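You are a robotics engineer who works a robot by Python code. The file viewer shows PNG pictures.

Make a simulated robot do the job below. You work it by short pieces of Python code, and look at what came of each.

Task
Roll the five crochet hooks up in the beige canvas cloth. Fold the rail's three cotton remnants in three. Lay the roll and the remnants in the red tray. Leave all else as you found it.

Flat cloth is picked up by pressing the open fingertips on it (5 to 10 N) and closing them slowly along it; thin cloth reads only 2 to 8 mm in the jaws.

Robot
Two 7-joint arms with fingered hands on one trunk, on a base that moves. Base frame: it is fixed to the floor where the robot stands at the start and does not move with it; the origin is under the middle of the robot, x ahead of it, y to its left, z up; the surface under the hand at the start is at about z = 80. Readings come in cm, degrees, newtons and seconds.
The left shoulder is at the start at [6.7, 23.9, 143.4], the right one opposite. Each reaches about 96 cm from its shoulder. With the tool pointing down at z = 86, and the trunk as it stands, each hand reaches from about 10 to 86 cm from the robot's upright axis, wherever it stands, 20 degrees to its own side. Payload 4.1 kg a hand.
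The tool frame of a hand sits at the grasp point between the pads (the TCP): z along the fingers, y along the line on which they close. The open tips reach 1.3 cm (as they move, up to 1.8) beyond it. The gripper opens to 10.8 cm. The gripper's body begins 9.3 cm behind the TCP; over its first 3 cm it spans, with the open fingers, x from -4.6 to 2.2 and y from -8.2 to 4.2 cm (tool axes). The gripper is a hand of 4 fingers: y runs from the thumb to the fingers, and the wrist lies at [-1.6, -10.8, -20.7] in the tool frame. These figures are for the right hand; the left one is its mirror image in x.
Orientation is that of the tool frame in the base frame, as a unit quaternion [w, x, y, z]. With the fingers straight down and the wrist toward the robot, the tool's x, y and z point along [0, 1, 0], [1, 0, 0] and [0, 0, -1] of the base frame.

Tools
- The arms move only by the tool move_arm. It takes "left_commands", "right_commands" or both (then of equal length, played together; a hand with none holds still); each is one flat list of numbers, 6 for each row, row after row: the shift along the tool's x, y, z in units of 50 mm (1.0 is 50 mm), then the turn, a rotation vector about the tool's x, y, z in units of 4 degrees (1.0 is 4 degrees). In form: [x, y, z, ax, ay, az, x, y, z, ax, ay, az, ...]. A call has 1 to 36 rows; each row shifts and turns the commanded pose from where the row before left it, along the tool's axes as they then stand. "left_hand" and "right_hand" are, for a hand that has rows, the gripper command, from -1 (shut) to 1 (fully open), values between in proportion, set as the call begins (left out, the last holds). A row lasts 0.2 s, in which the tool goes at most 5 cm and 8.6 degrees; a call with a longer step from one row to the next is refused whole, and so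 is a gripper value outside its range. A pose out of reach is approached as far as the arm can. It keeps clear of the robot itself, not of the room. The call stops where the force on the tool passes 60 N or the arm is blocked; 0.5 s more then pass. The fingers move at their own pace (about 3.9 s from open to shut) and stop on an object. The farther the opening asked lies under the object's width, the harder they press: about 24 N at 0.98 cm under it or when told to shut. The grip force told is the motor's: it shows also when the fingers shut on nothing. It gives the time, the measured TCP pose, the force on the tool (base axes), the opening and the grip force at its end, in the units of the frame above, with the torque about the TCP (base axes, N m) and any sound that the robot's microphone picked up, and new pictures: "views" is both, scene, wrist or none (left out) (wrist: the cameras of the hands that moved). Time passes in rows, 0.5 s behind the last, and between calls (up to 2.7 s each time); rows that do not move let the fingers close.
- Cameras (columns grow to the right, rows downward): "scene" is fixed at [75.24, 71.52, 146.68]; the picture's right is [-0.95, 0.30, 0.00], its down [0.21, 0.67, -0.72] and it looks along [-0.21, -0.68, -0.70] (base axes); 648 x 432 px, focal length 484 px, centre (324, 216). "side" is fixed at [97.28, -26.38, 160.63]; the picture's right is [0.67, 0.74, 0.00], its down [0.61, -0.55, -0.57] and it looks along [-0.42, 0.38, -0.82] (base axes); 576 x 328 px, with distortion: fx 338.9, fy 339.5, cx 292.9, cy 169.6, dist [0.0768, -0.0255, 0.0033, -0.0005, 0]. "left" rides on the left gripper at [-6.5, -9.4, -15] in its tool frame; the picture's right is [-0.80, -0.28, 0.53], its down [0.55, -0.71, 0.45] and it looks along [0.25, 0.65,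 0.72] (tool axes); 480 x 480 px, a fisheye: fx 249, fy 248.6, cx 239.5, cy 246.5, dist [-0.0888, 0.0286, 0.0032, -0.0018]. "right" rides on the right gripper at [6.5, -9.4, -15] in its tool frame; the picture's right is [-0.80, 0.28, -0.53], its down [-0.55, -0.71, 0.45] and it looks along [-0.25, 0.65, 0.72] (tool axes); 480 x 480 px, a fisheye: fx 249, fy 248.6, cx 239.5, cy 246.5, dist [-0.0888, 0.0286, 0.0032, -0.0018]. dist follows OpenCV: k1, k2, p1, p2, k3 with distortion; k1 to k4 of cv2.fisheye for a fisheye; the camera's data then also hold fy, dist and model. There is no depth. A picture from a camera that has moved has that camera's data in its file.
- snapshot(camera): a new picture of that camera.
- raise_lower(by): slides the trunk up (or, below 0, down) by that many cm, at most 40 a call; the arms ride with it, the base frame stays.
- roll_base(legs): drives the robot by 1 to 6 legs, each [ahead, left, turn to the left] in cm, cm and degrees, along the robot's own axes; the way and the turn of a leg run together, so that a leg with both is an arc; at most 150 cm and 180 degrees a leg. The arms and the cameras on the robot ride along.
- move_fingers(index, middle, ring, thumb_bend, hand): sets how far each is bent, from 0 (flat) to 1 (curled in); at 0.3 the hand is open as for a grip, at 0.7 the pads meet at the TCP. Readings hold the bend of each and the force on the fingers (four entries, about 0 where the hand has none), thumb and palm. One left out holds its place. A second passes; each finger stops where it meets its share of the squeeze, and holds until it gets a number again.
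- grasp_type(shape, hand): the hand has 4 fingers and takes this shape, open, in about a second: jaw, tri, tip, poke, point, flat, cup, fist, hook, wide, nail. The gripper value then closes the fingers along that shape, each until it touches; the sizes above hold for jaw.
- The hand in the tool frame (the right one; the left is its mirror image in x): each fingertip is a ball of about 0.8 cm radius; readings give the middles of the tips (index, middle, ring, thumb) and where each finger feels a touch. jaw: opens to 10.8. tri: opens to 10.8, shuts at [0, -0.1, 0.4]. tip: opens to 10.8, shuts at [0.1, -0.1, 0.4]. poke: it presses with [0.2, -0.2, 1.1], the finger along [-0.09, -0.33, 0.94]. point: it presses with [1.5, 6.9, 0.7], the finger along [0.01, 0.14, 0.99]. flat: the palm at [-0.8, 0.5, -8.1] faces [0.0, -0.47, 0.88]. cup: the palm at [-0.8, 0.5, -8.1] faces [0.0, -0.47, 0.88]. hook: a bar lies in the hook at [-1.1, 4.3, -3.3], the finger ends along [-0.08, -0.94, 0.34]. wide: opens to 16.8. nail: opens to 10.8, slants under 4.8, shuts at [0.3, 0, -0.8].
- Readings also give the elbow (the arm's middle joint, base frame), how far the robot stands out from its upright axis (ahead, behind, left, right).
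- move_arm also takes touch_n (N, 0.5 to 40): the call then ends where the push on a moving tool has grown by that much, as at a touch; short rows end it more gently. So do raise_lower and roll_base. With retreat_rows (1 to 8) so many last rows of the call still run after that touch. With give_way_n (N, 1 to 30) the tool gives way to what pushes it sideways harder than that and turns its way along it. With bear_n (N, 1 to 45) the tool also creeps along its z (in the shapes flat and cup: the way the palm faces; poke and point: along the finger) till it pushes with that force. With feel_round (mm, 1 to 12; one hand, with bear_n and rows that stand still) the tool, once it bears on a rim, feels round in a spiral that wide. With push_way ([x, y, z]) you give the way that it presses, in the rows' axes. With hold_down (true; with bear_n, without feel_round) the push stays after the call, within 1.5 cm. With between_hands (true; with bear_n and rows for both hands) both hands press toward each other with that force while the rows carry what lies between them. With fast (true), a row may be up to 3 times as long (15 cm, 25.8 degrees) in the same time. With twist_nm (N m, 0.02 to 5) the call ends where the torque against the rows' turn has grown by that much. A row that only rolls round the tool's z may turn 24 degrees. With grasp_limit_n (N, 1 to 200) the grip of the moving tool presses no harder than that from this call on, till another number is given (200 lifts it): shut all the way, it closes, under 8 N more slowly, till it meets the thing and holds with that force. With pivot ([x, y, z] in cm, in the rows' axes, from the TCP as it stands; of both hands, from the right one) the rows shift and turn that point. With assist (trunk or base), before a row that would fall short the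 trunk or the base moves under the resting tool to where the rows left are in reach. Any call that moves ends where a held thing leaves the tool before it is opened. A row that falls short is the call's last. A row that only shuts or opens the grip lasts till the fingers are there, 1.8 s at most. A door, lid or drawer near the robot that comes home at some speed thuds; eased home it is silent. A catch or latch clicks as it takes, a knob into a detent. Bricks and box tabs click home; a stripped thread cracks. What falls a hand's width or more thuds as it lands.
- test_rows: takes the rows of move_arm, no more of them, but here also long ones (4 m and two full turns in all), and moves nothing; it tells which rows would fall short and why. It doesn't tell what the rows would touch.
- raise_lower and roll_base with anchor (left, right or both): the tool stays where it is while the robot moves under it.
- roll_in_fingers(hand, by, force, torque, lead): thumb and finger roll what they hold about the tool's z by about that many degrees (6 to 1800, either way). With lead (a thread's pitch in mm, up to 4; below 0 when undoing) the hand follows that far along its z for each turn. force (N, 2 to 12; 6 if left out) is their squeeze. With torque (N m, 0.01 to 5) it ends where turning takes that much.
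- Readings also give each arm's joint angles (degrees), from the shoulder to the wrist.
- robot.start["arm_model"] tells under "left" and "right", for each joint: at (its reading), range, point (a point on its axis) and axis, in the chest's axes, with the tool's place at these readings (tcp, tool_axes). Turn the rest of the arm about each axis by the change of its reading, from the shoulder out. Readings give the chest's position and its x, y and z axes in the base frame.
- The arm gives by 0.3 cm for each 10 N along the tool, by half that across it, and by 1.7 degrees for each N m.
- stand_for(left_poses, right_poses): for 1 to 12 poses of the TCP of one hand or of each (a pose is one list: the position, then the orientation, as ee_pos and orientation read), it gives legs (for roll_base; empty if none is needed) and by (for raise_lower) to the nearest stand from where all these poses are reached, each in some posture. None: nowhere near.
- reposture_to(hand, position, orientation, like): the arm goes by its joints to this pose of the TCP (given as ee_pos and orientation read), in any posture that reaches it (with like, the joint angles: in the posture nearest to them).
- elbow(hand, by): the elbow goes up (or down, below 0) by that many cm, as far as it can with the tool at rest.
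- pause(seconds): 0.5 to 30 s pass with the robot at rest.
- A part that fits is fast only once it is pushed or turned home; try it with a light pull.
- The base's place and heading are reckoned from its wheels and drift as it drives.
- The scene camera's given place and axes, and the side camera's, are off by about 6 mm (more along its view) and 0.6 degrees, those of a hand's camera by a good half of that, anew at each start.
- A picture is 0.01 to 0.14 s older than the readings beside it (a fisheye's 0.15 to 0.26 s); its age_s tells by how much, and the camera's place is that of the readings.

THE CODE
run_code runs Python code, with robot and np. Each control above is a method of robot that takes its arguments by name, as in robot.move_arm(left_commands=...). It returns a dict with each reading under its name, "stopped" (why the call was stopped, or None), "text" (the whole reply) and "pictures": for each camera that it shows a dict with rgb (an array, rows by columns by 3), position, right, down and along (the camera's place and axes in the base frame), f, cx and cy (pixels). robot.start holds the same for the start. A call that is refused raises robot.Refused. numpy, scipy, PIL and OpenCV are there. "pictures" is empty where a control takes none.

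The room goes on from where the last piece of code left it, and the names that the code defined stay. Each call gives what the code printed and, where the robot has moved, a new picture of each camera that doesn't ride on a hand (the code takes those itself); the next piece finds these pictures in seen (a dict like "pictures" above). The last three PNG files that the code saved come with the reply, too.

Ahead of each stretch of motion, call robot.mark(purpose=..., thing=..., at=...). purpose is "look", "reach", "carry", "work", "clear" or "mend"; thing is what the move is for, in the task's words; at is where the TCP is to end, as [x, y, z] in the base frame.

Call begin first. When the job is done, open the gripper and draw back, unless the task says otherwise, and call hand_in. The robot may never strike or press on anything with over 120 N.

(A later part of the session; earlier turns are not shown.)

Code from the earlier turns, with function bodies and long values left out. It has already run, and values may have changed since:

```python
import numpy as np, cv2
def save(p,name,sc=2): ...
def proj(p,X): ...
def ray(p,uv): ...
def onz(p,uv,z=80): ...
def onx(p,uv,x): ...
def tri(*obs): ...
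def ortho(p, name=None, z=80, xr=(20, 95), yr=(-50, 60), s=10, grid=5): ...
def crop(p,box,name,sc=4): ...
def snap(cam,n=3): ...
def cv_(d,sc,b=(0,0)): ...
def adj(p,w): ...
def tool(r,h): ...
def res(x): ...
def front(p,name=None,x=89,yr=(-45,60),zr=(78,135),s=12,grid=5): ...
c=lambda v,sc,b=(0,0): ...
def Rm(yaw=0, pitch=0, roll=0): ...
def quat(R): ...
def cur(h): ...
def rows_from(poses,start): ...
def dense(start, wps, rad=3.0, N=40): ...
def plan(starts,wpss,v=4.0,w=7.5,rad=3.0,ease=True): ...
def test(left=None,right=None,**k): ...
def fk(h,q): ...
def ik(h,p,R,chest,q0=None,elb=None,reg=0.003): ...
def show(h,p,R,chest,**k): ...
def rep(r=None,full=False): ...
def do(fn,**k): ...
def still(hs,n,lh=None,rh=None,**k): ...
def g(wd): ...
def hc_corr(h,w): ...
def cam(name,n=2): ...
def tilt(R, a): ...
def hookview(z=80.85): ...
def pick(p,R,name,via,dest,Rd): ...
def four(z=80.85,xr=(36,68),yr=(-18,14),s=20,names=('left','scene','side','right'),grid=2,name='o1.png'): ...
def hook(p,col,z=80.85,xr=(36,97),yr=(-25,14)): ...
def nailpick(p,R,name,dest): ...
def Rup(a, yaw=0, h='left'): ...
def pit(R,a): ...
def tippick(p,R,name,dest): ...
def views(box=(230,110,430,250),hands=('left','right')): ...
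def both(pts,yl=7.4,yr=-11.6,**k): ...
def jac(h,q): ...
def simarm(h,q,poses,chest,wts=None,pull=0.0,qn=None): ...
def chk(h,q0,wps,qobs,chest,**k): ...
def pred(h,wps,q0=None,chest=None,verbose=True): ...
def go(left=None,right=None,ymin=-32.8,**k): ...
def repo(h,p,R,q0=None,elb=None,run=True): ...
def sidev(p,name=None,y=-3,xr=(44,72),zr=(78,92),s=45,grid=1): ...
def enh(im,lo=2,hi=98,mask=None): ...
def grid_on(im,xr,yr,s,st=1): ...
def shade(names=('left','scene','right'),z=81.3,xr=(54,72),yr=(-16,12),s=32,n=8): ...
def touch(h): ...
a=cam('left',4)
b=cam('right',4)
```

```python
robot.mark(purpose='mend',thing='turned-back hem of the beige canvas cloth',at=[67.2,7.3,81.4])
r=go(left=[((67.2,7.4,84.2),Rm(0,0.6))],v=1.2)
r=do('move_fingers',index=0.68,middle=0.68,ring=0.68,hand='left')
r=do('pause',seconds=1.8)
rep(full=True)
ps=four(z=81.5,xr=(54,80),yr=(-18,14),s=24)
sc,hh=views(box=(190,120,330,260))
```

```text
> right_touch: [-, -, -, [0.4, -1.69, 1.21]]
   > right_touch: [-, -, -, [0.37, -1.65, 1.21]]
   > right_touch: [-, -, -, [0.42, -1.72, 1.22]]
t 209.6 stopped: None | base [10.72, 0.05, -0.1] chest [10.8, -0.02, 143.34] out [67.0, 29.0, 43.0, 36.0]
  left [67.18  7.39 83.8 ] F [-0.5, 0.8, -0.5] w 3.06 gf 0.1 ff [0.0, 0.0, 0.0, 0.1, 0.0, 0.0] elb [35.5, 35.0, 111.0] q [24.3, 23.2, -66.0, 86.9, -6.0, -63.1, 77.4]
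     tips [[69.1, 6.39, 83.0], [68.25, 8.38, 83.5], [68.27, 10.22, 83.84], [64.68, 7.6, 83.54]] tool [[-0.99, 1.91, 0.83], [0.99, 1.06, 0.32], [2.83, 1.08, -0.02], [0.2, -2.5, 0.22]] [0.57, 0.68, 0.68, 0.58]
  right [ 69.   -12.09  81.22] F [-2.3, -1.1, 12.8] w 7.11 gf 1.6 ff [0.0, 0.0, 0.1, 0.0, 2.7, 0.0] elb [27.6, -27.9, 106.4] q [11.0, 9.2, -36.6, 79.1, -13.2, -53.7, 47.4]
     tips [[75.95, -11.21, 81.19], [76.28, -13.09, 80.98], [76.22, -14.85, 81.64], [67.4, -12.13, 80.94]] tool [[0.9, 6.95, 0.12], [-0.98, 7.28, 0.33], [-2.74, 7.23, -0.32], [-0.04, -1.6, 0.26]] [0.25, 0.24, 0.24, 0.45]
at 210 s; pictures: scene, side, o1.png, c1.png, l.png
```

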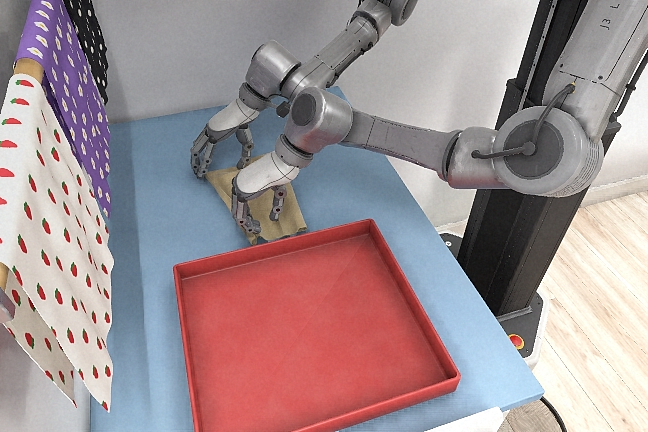

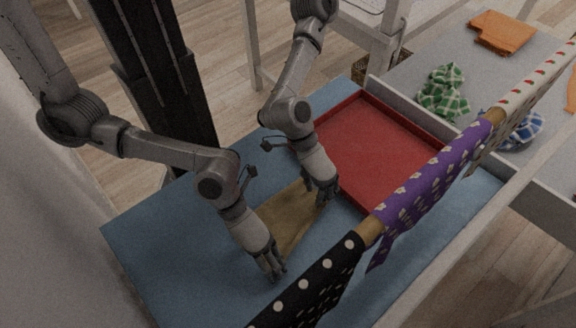

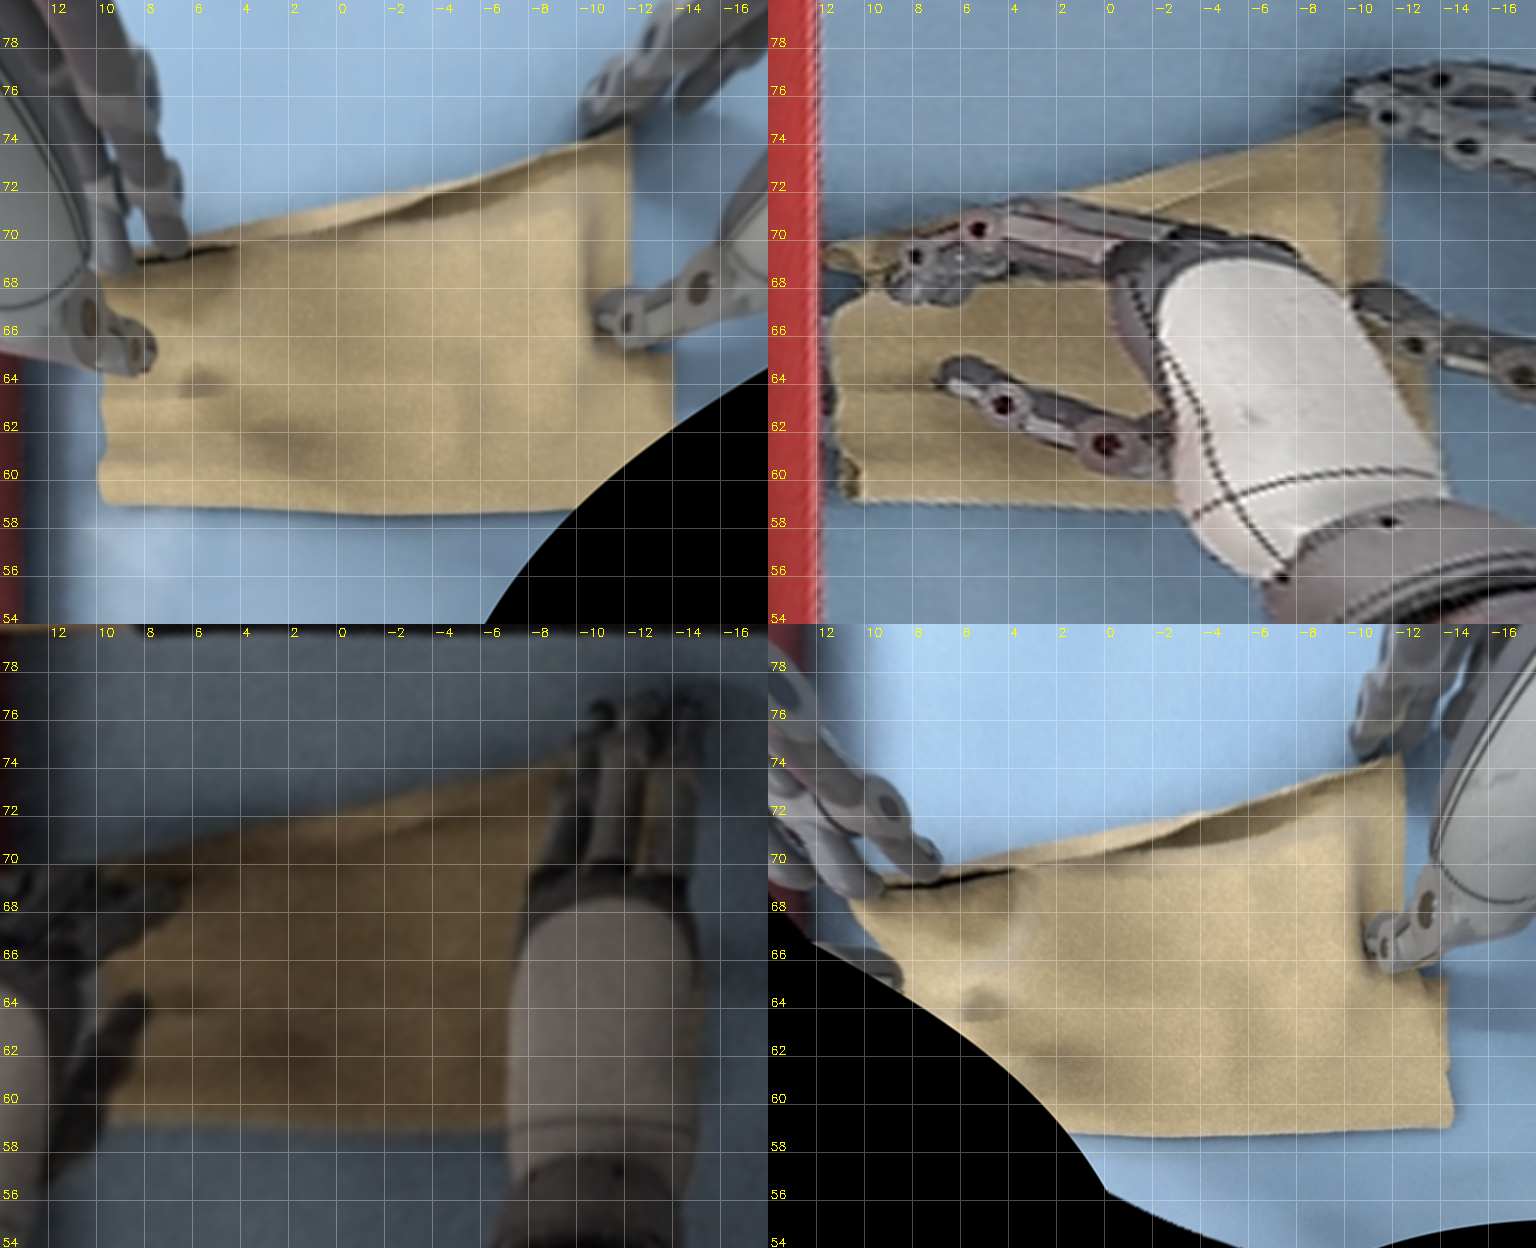

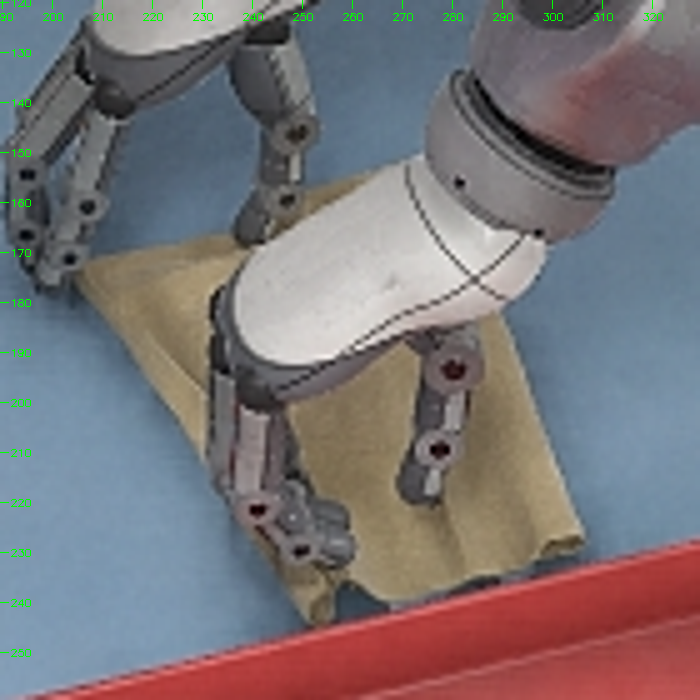

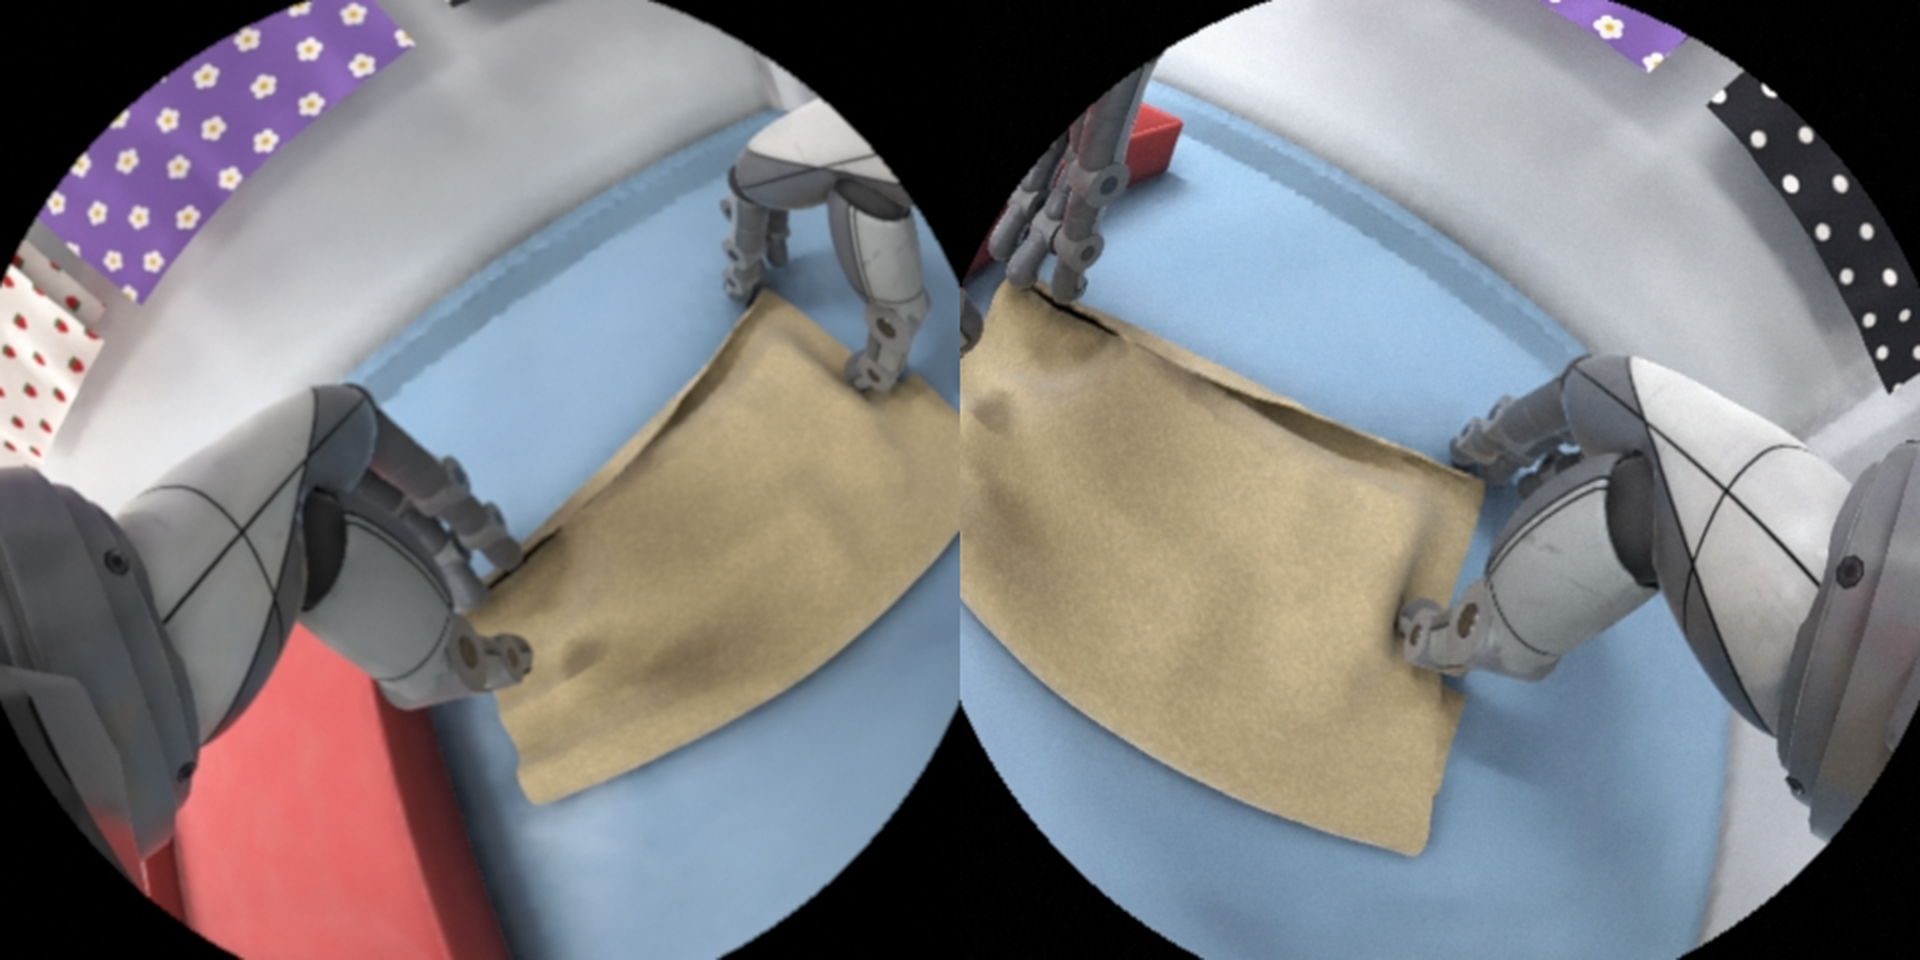

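```python
r=do('move_fingers',index=0.6,middle=0.6,ring=0.6,hand='left')
rep(full=True)
r=go(left=[((67.15,7.4,81.7),Rm(0,0.6))],v=0.8)
r=still(['left'],6,bear_n=14)
rep(full=True);touch('left')
ps=four(z=80.4,xr=(54,80),yr=(-18,14),s=24)
sc,hh=views(box=(190,120,330,260))
```

```text
> right_touch: [-, -, -, [0.43, -1.77, 1.24]]
t 210.6 stopped: None | base [10.72, 0.05, -0.1] chest [10.8, -0.02, 143.34] out [67.0, 29.0, 43.0, 36.0]
  left [67.18  7.39 83.79] F [-0.6, 0.6, -0.2] w 3.96 gf 0.1 ff [0.1, 0.1, 0.0, 0.0, 0.0, 0.1] elb [35.5, 35.0, 111.0] q [24.3, 23.2, -66.0, 86.9, -6.0, -63.1, 77.4]
     tips [[70.02, 6.41, 83.01], [69.29, 8.43, 83.43], [69.31, 10.23, 83.82], [64.68, 7.6, 83.53]] tool [[-0.97, 2.83, 0.82], [1.05, 2.1, 0.39], [2.85, 2.12, 0.0], [0.2, -2.5, 0.22]] [0.52, 0.6, 0.6, 0.58]
  right [ 69.   -12.09  81.22] F [-2.3, -1.0, 12.9] w 7.11 gf 0.7 ff [0.0, 0.0, 0.0, 0.0, 2.7, 0.0] elb [27.6, -27.9, 106.4] q [11.0, 9.2, -36.6, 79.1, -13.2, -53.7, 47.4]
     tips [[75.95, -11.21, 81.19], [76.28, -13.09, 80.98], [76.22, -14.85, 81.64], [67.4, -12.13, 80.94]] tool [[0.9, 6.95, 0.12], [-0.98, 7.28, 0.33], [-2.74, 7.23, -0.32], [-0.04, -1.6, 0.26]] [0.25, 0.24, 0.24, 0.45]
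   > right_touch: [-, -, -, [0.42, -1.68, 1.2]]
   > right_touch: [-, -, -, [0.38, -1.78, 1.19]]
t 213.1 stopped: None | base [10.72, 0.05, -0.1] chest [10.62, -0.03, 143.35] out [67.0, 29.0, 42.0, 36.0]
  left [67.21  7.37 81.39] F [-0.2, 3.7, 13.8] w 3.21 gf 0.0 ff [0.0, 0.0, 0.1, 0.1, 0.1, 0.0] elb [35.1, 33.9, 110.4] q [23.7, 21.4, -66.0, 81.6, -7.4, -59.6, 78.3]
     tips [[69.19, 6.44, 81.05], [69.31, 8.43, 81.02], [69.31, 10.23, 81.41], [64.63, 7.56, 81.1]] tool [[-0.94, 1.97, 0.36], [1.05, 2.1, 0.39], [2.85, 2.12, 0.0], [0.2, -2.58, 0.26]] [0.61, 0.6, 0.6, 0.57]
  right [ 68.95 -12.1   81.22] F [-0.8, -2.0, 11.6] w 7.06 gf 1.4 ff [0.0, 0.0, 0.1, 0.1, 2.1, 0.0] elb [27.6, -27.9, 106.4] q [11.1, 9.2, -36.6, 78.8, -13.2, -53.5, 47.4]
     tips [[75.9, -11.22, 81.2], [76.23, -13.1, 81.0], [76.17, -14.86, 81.65], [67.4, -12.11, 81.1]] tool [[0.9, 6.95, 0.12], [-0.98, 7.28, 0.33], [-2.74, 7.23, -0.32], [-0.01, -1.55, 0.1]] [0.25, 0.24, 0.24, 0.45]
left touch [] [0.0, 0.0, 0.1, 0.1, 0.1, 0.0]
at 213 s; pictures: scene, side, o1.png, c1.png, l.png
```

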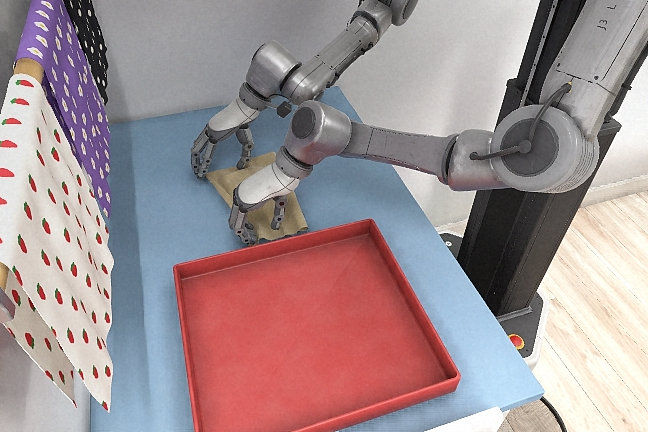

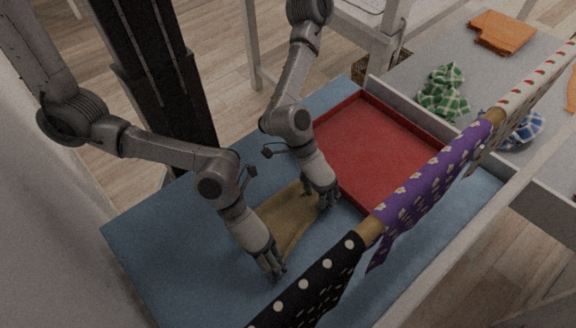

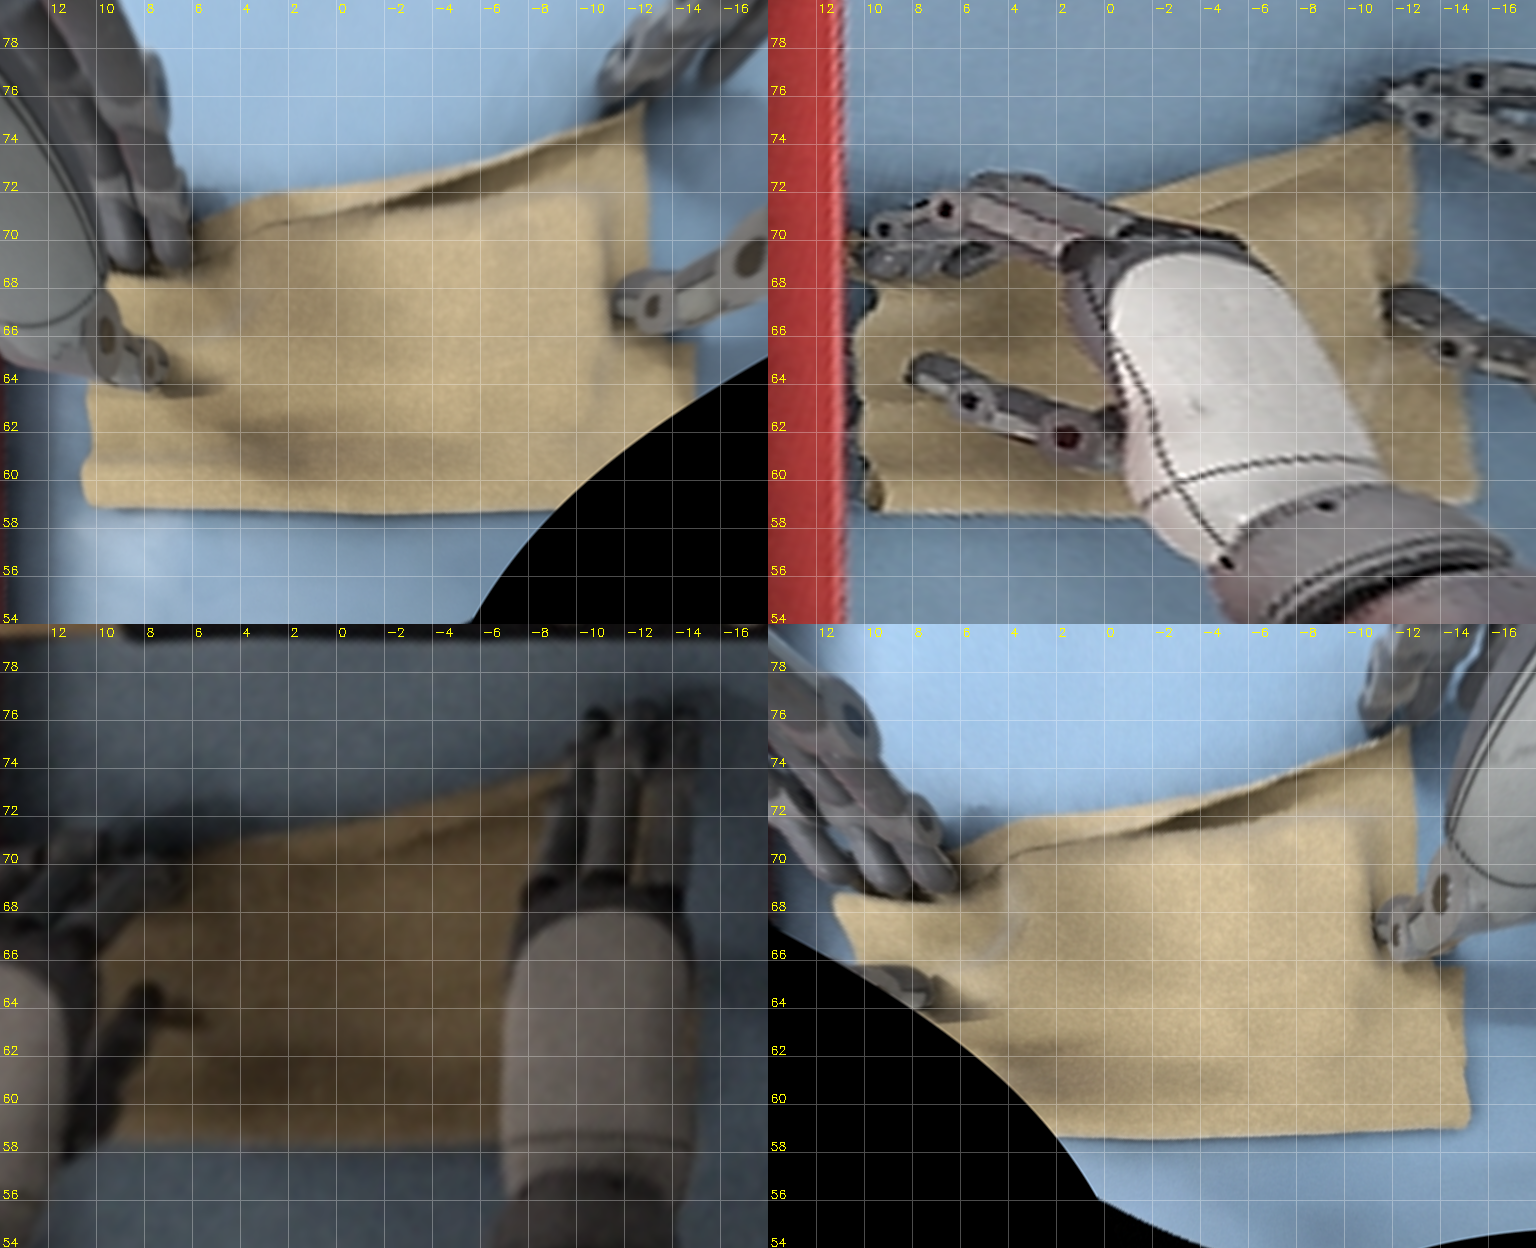

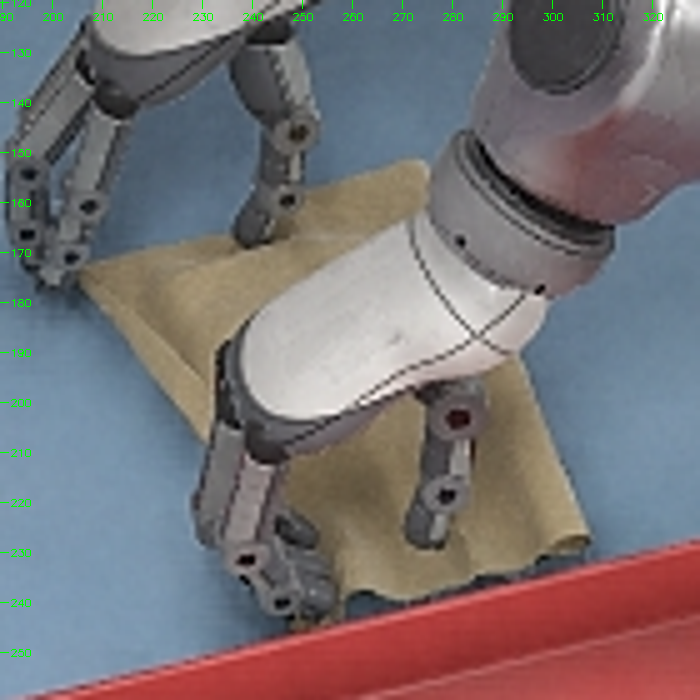

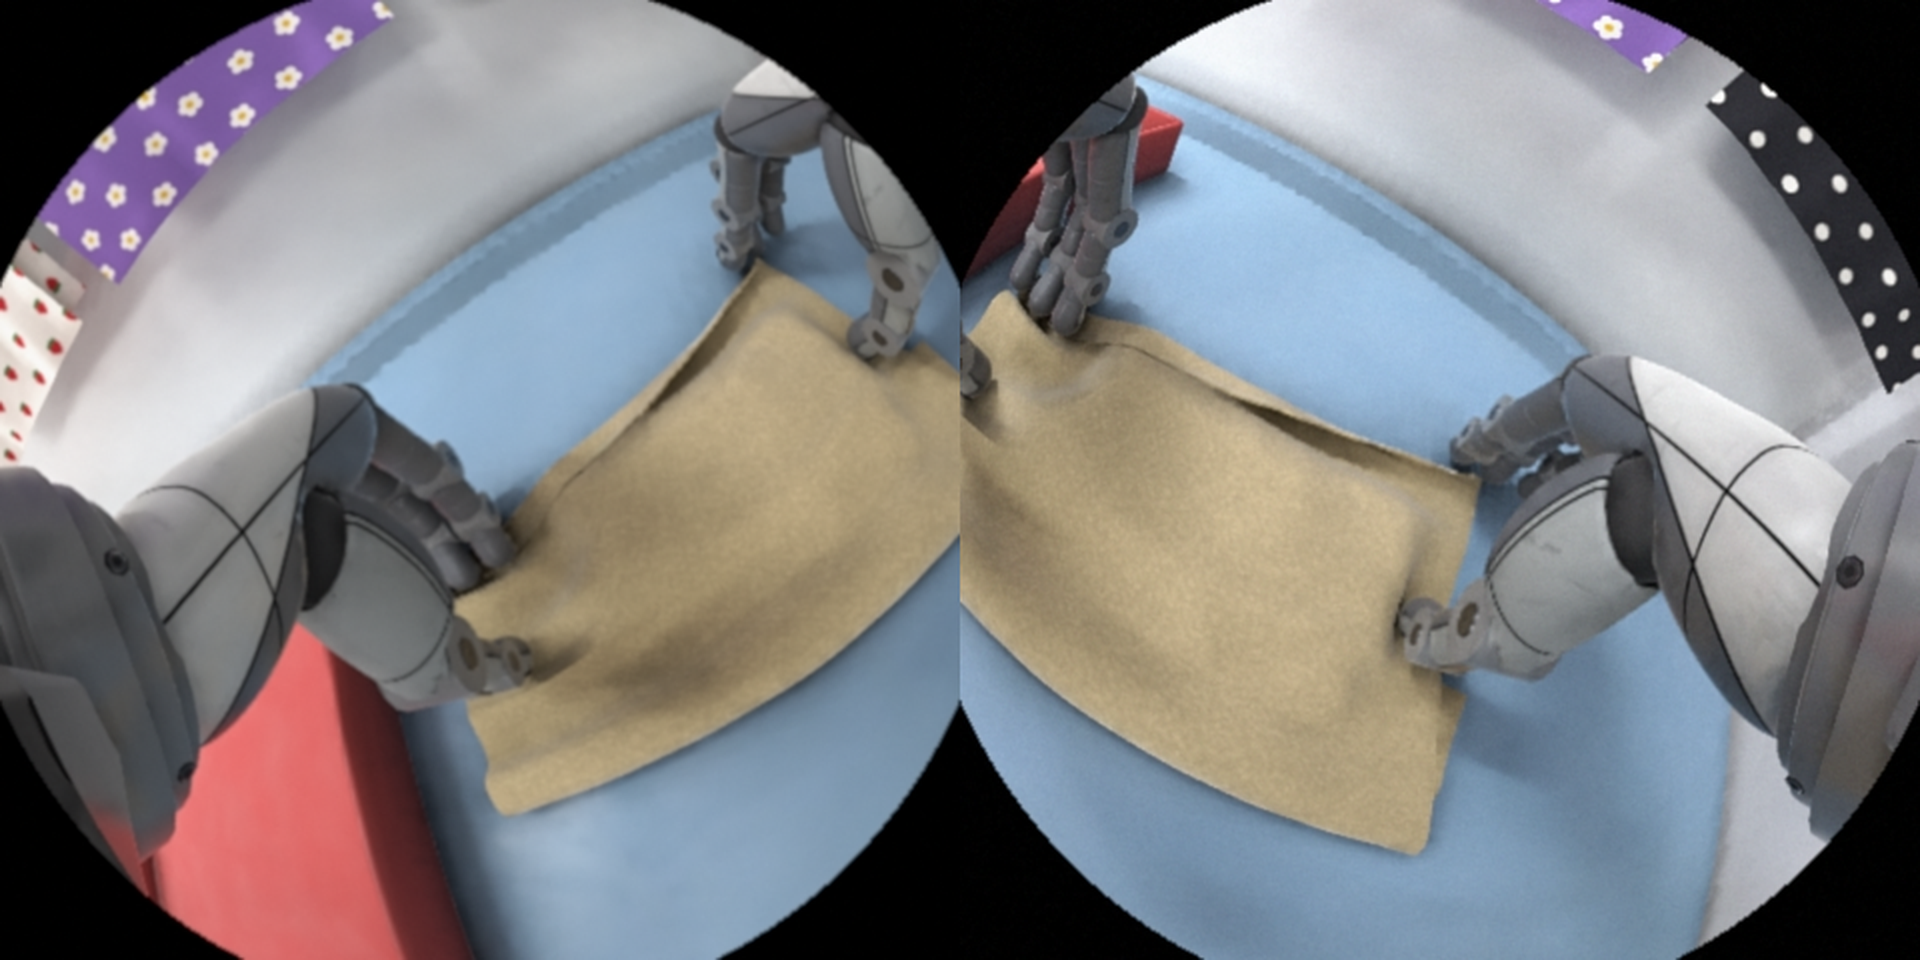

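```python
r=do('move_fingers',index=0.22,middle=0.22,ring=0.22,hand='left')
r=do('pause',seconds=2.2)
rep(full=True);touch('left')
ps=four(z=80.4,xr=(54,80),yr=(-18,14),s=24)
sc,hh=views(box=(190,120,330,260))
```

```text
> right_touch: [-, -, -, [0.41, -1.71, 1.13]]
   > left_touch: [-, -, -, [-0.31, -2.57, 1.32]]
   > right_touch: [-, -, -, [0.39, -1.7, 1.28]]
t 216.6 stopped: None | base [10.72, 0.05, -0.1] chest [10.66, -0.05, 143.35] out [67.0, 29.0, 42.0, 36.0]
  left [67.22  7.32 81.34] F [0.7, 2.0, 11.2] w 8.32 gf 0.0 ff [0.1, 0.0, 0.0, 0.0, 0.7, 0.0] elb [35.1, 33.9, 110.4] q [23.7, 21.3, -66.0, 81.5, -7.3, -59.6, 78.3]
     tips [[74.64, 6.47, 81.58], [74.6, 8.43, 81.26], [74.7, 10.2, 81.77], [64.92, 7.36, 81.05]] tool [[-0.9, 7.42, -0.19], [1.06, 7.39, 0.13], [2.83, 7.5, -0.38], [0.06, -2.3, 0.27]] [0.22, 0.24, 0.22, 0.43]
  right [ 68.96 -12.1   81.22] F [-0.7, -1.6, 11.3] w 7.06 gf 1.4 ff [0.1, 0.1, 0.1, 0.1, 2.2, 0.0] elb [27.6, -27.9, 106.4] q [11.1, 9.2, -36.6, 78.9, -13.2, -53.5, 47.4]
     tips [[75.91, -11.22, 81.19], [76.24, -13.1, 80.98], [76.18, -14.86, 81.64], [67.29, -12.1, 80.97]] tool [[0.9, 6.95, 0.12], [-0.98, 7.28, 0.33], [-2.74, 7.23, -0.32], [0.0, -1.67, 0.23]] [0.25, 0.24, 0.24, 0.45]
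left touch [('thumb', [64.66, 6.99, 80.0])] [0.1, 0.0, 0.0, 0.0, 0.7, 0.0]
at 217 s; pictures: scene, side, o1.png, c1.png, l.png
```

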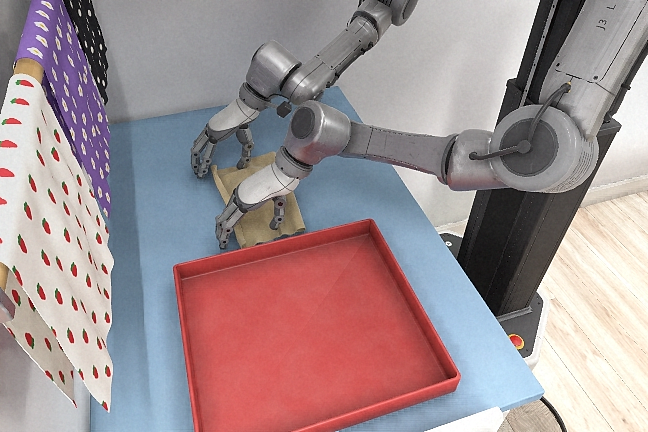

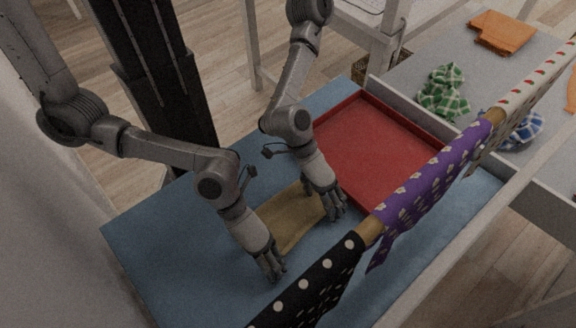

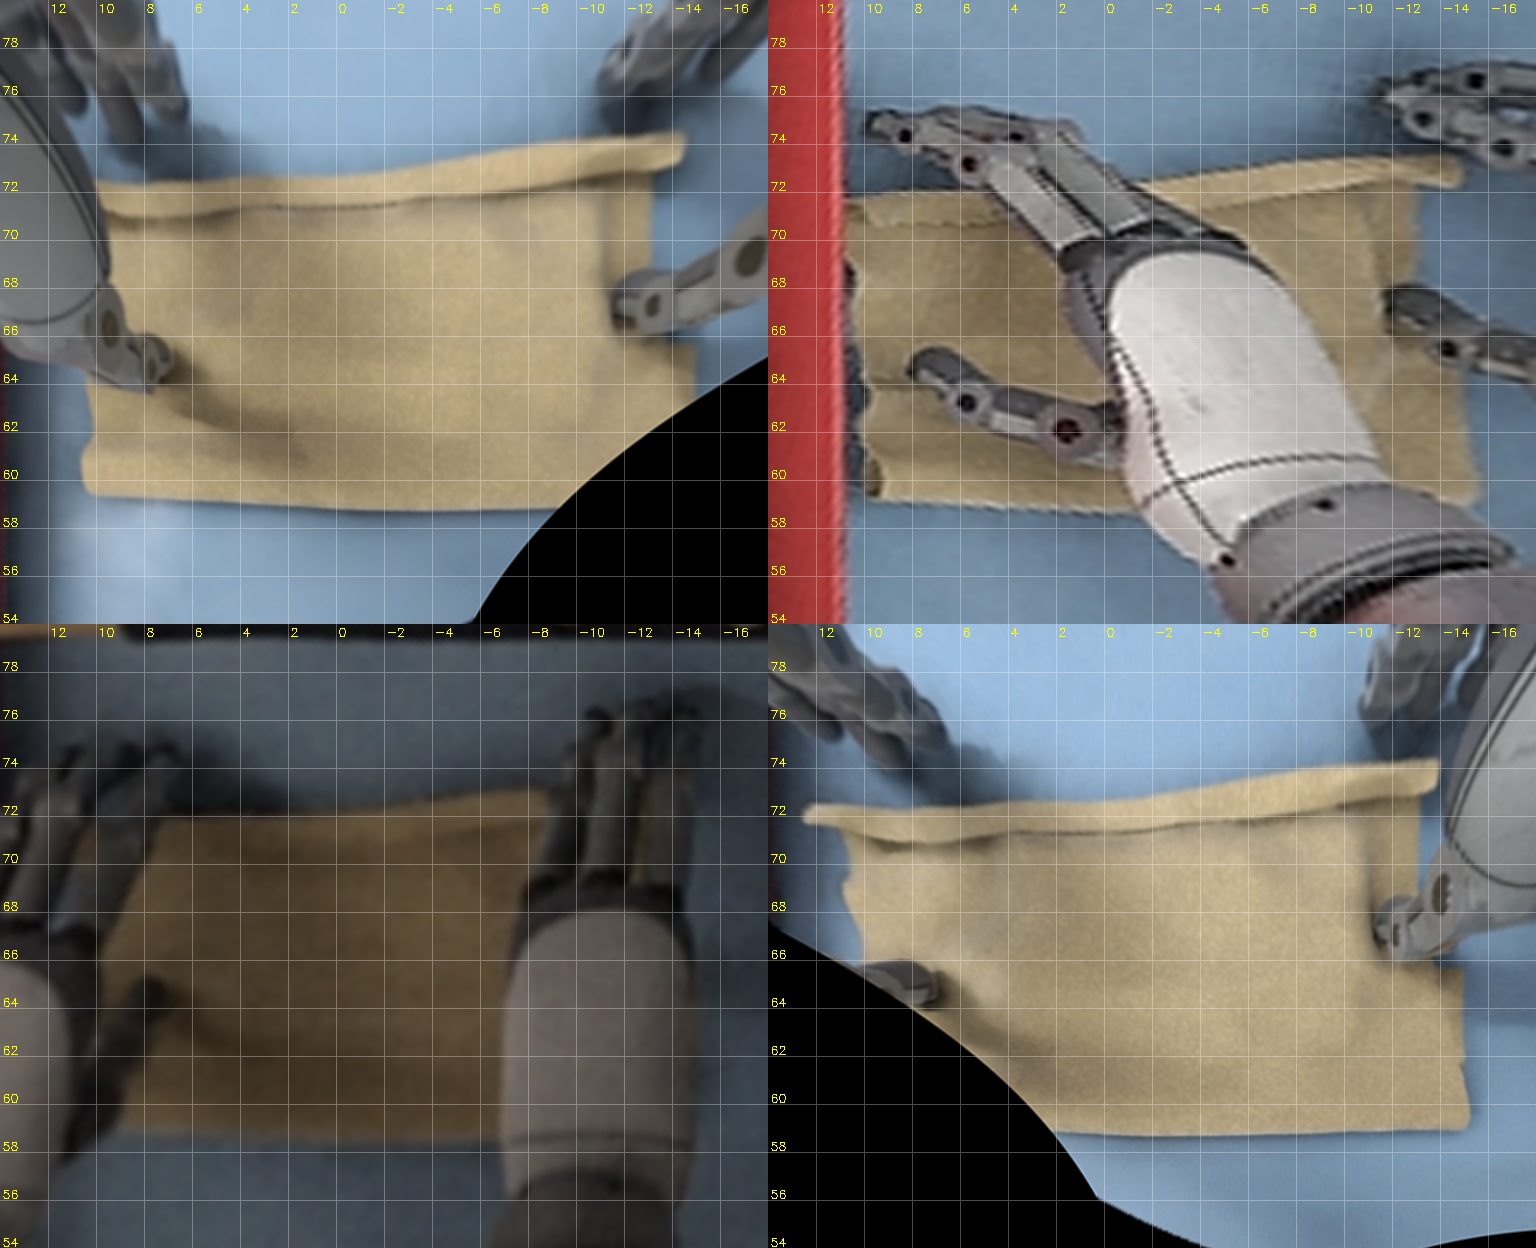

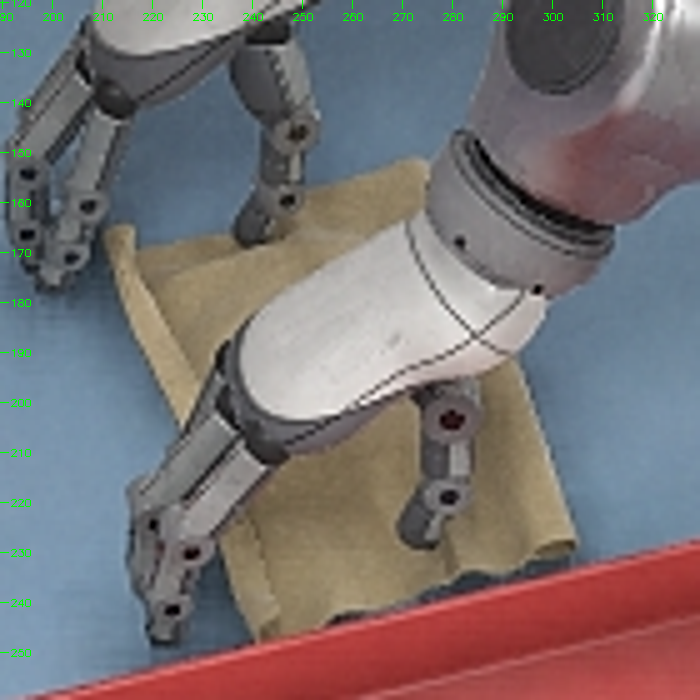

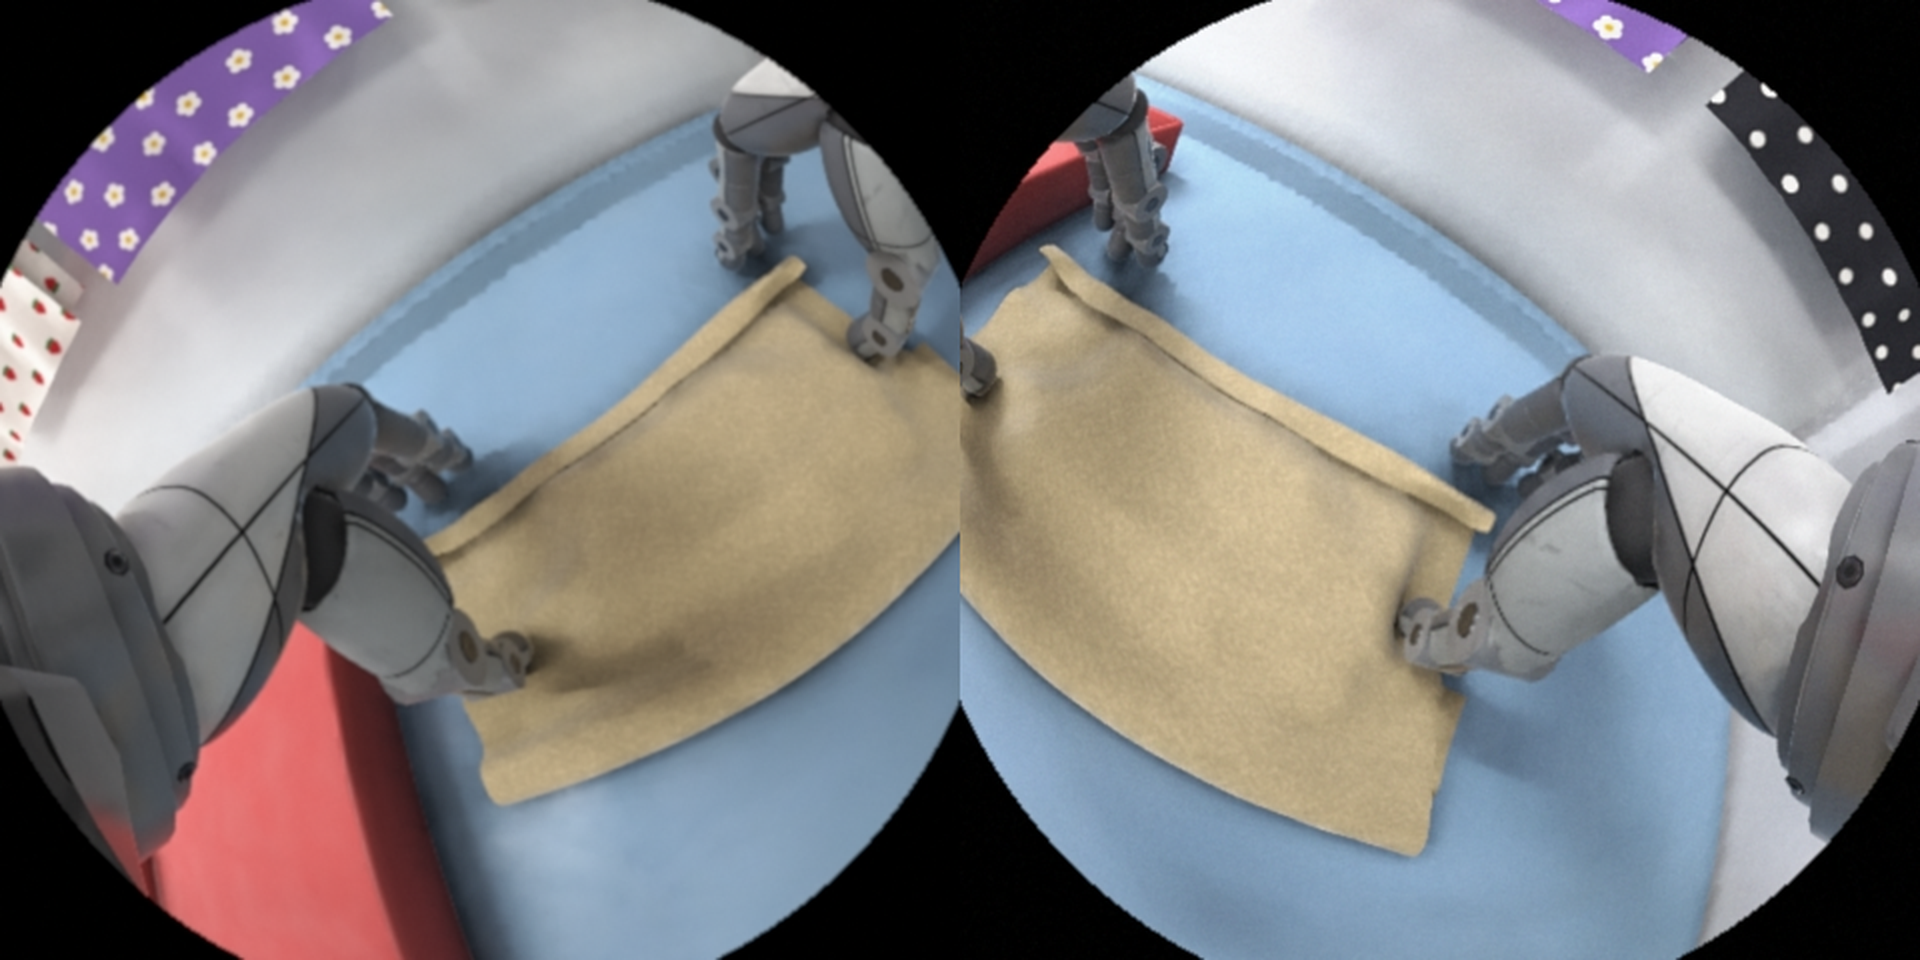

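```python
def body(h,p,R):
    m=1 if h=='right' else -1
    B=[((6.5,-9.4,-15),2.6),((3.5,-9.6,-16),2.0),((-1.2,0,-8.5),4.0),((-1.2,-3,-12),4.2),((-1.4,-7,-16.5),4.2),((-1.6,-10.8,-20.7),5.0),((-1,2.8,-6),3.0),((-1,2.2,-1.5),2.6),((0,-3,-4),2.0)]
    return [(np.array(p,float)+R.apply(np.array([m*q[0],q[1],q[2]],float)),r) for q,r in B]
def clear(left=None,right=None,v=2.5,w=6,rad=3):
    sl,sr=cur('left'),cur('right')
    if left and right: a,b=plan([sl,sr],[left,right],v=v,w=w,rad=rad)
    elif left: a=plan([sl],[left],v=v,w=w,rad=rad)[0];b=[sr]*len(a)
    else: b=plan([sr],[right],v=v,w=w,rad=rad)[0];a=[sl]*len(b)
    o=[min(np.linalg.norm(p-q)-r1-r2 for p,r1 in body('left',*x) for q,r2 in body('right',*y)) for x,y in zip(a,b)]
    print('clear',np.round(o,1));return min(o)
print(min(np.linalg.norm(p-q)-r1-r2 for p,r1 in body('left',*cur('left')) for q,r2 in body('right',*cur('right'))))
L=[((67.4,7.3,84.5),Rm(0,-2)),((68,5,87),Rm(0,-10)),((68.8,-2.9,86.5),Rm(0,-18)),((68.6,-2.9,83.7),Rm(0,-18))]
R_=[((68.8,-12.4,84.5),Rm(2,1)),((66.5,-16.5,88),Rm(50)),((65.3,-19.3,89),Rm(86)),((65.2,-19.5,89),Rm(90))]
clear(L,R_);pred('right',R_);pred('left',L+[((48,-2.9,83.7),Rm(0,-18))]);print(test(L,R_)['text'])
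```

```text
1.3355155989088638
clear [ 1.5  2.4  3.7  5.2  6.7  8.2  9.6 10.9 11.4 11.  10.6  9.9  9.   7.3
  6.5  5.6  4.6  4. ]
right q [ 37.  48. -62.  92.  89. -49. -57.] elbow [ 40.7 -47.9 123.7] elbow y range -48.3 -28.5 zmin 106.6 wrist y -30.3 -13.9 zmin 103.2
left q [ 18.  14. -74.  99.   2. -86.  80.] elbow [ 30.6  29.7 107.7] elbow y range 23.9 34.3 zmin 107.7 wrist y -1.3 9.0 zmin 103.5
every row is in reach
left fingertips at the last pose, as now bent (base frame): [[75.6, -3.7, 81.1], [75.5, -1.8, 80.7], [75.8, 0.1, 81.3], [66.2, -2.7, 83.6]]
right fingertips at the last pose, as now bent (base frame): [[64.2, -12.5, 88.3], [66.1, -12.2, 88.1], [67.9, -12.3, 88.7], [65.1, -21.1, 88.2]]
at 217 s; pictures: scene, side
```

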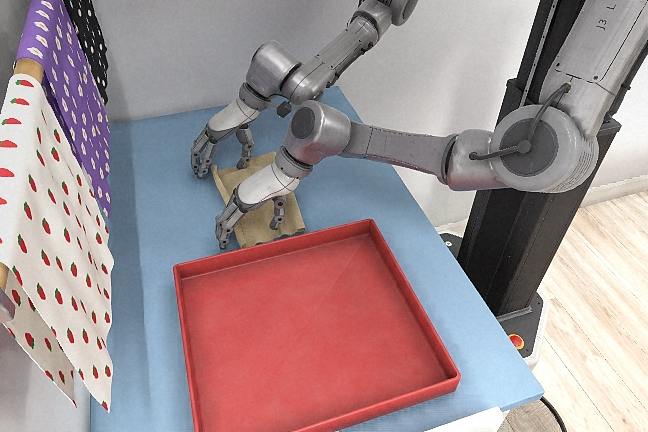

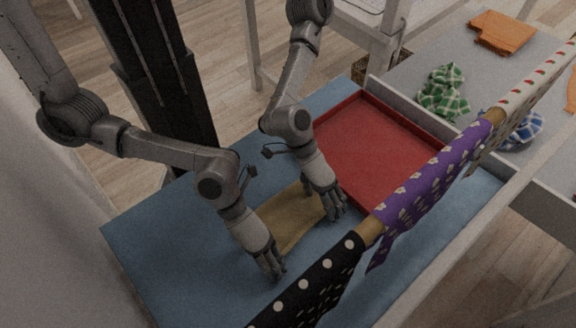

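```python
robot.mark(purpose='clear',thing='beige canvas cloth',at=[68.5,-12.6,85])
r=go(left=[((67.4,7.3,85),Rm(0,-4))],right=[((68.5,-12.6,85),Rm(3,1))],lh=1.0,rh=g(2.4),v=1.5)
rep()
q=repo('right',(65.2,-19.3,89),Rm(90),q0=np.array([15.6,7.4,-5.1,92,46,-97,-72.]),elb=-30,run=False)
ps=four(z=81.0,xr=(54,80),yr=(-18,14),s=24)
```

```text
t 217.9 stopped: None | base [10.72, 0.05, -0.1] chest [11.02, -0.08, 143.32] out [65.0, 29.0, 43.0, 39.0]
  left [67.4   7.35 84.49] F [1.8, 3.1, -0.6] w 10.56 gf 0.1 ff [0.1, 0.0, 0.1, 0.0, 0.0, 0.0] elb [36.6, 34.9, 111.5] q [25.9, 23.2, -64.6, 88.3, 0.9, -66.3, 73.7]
  right [ 68.34 -12.65  84.42] F [1.6, -1.0, -3.0] w 3.41 gf 0.0 ff [0.1, 0.0, 0.0, 0.0, 0.1, 0.0] elb [27.3, -30.8, 106.8] q [10.5, 13.7, -38.8, 88.0, -8.8, -58.0, 45.0]
right q [ 17.  11.  -5.  89.  49. -96. -74.] err 0.00 tcp lo [ 65.  -20.1  84.1] hi [ 68.3 -12.6  89. ] elbow y -30.8 -30.0 wrist y -30.1 -14.8
at 218 s; pictures: scene, side, o1.png
```

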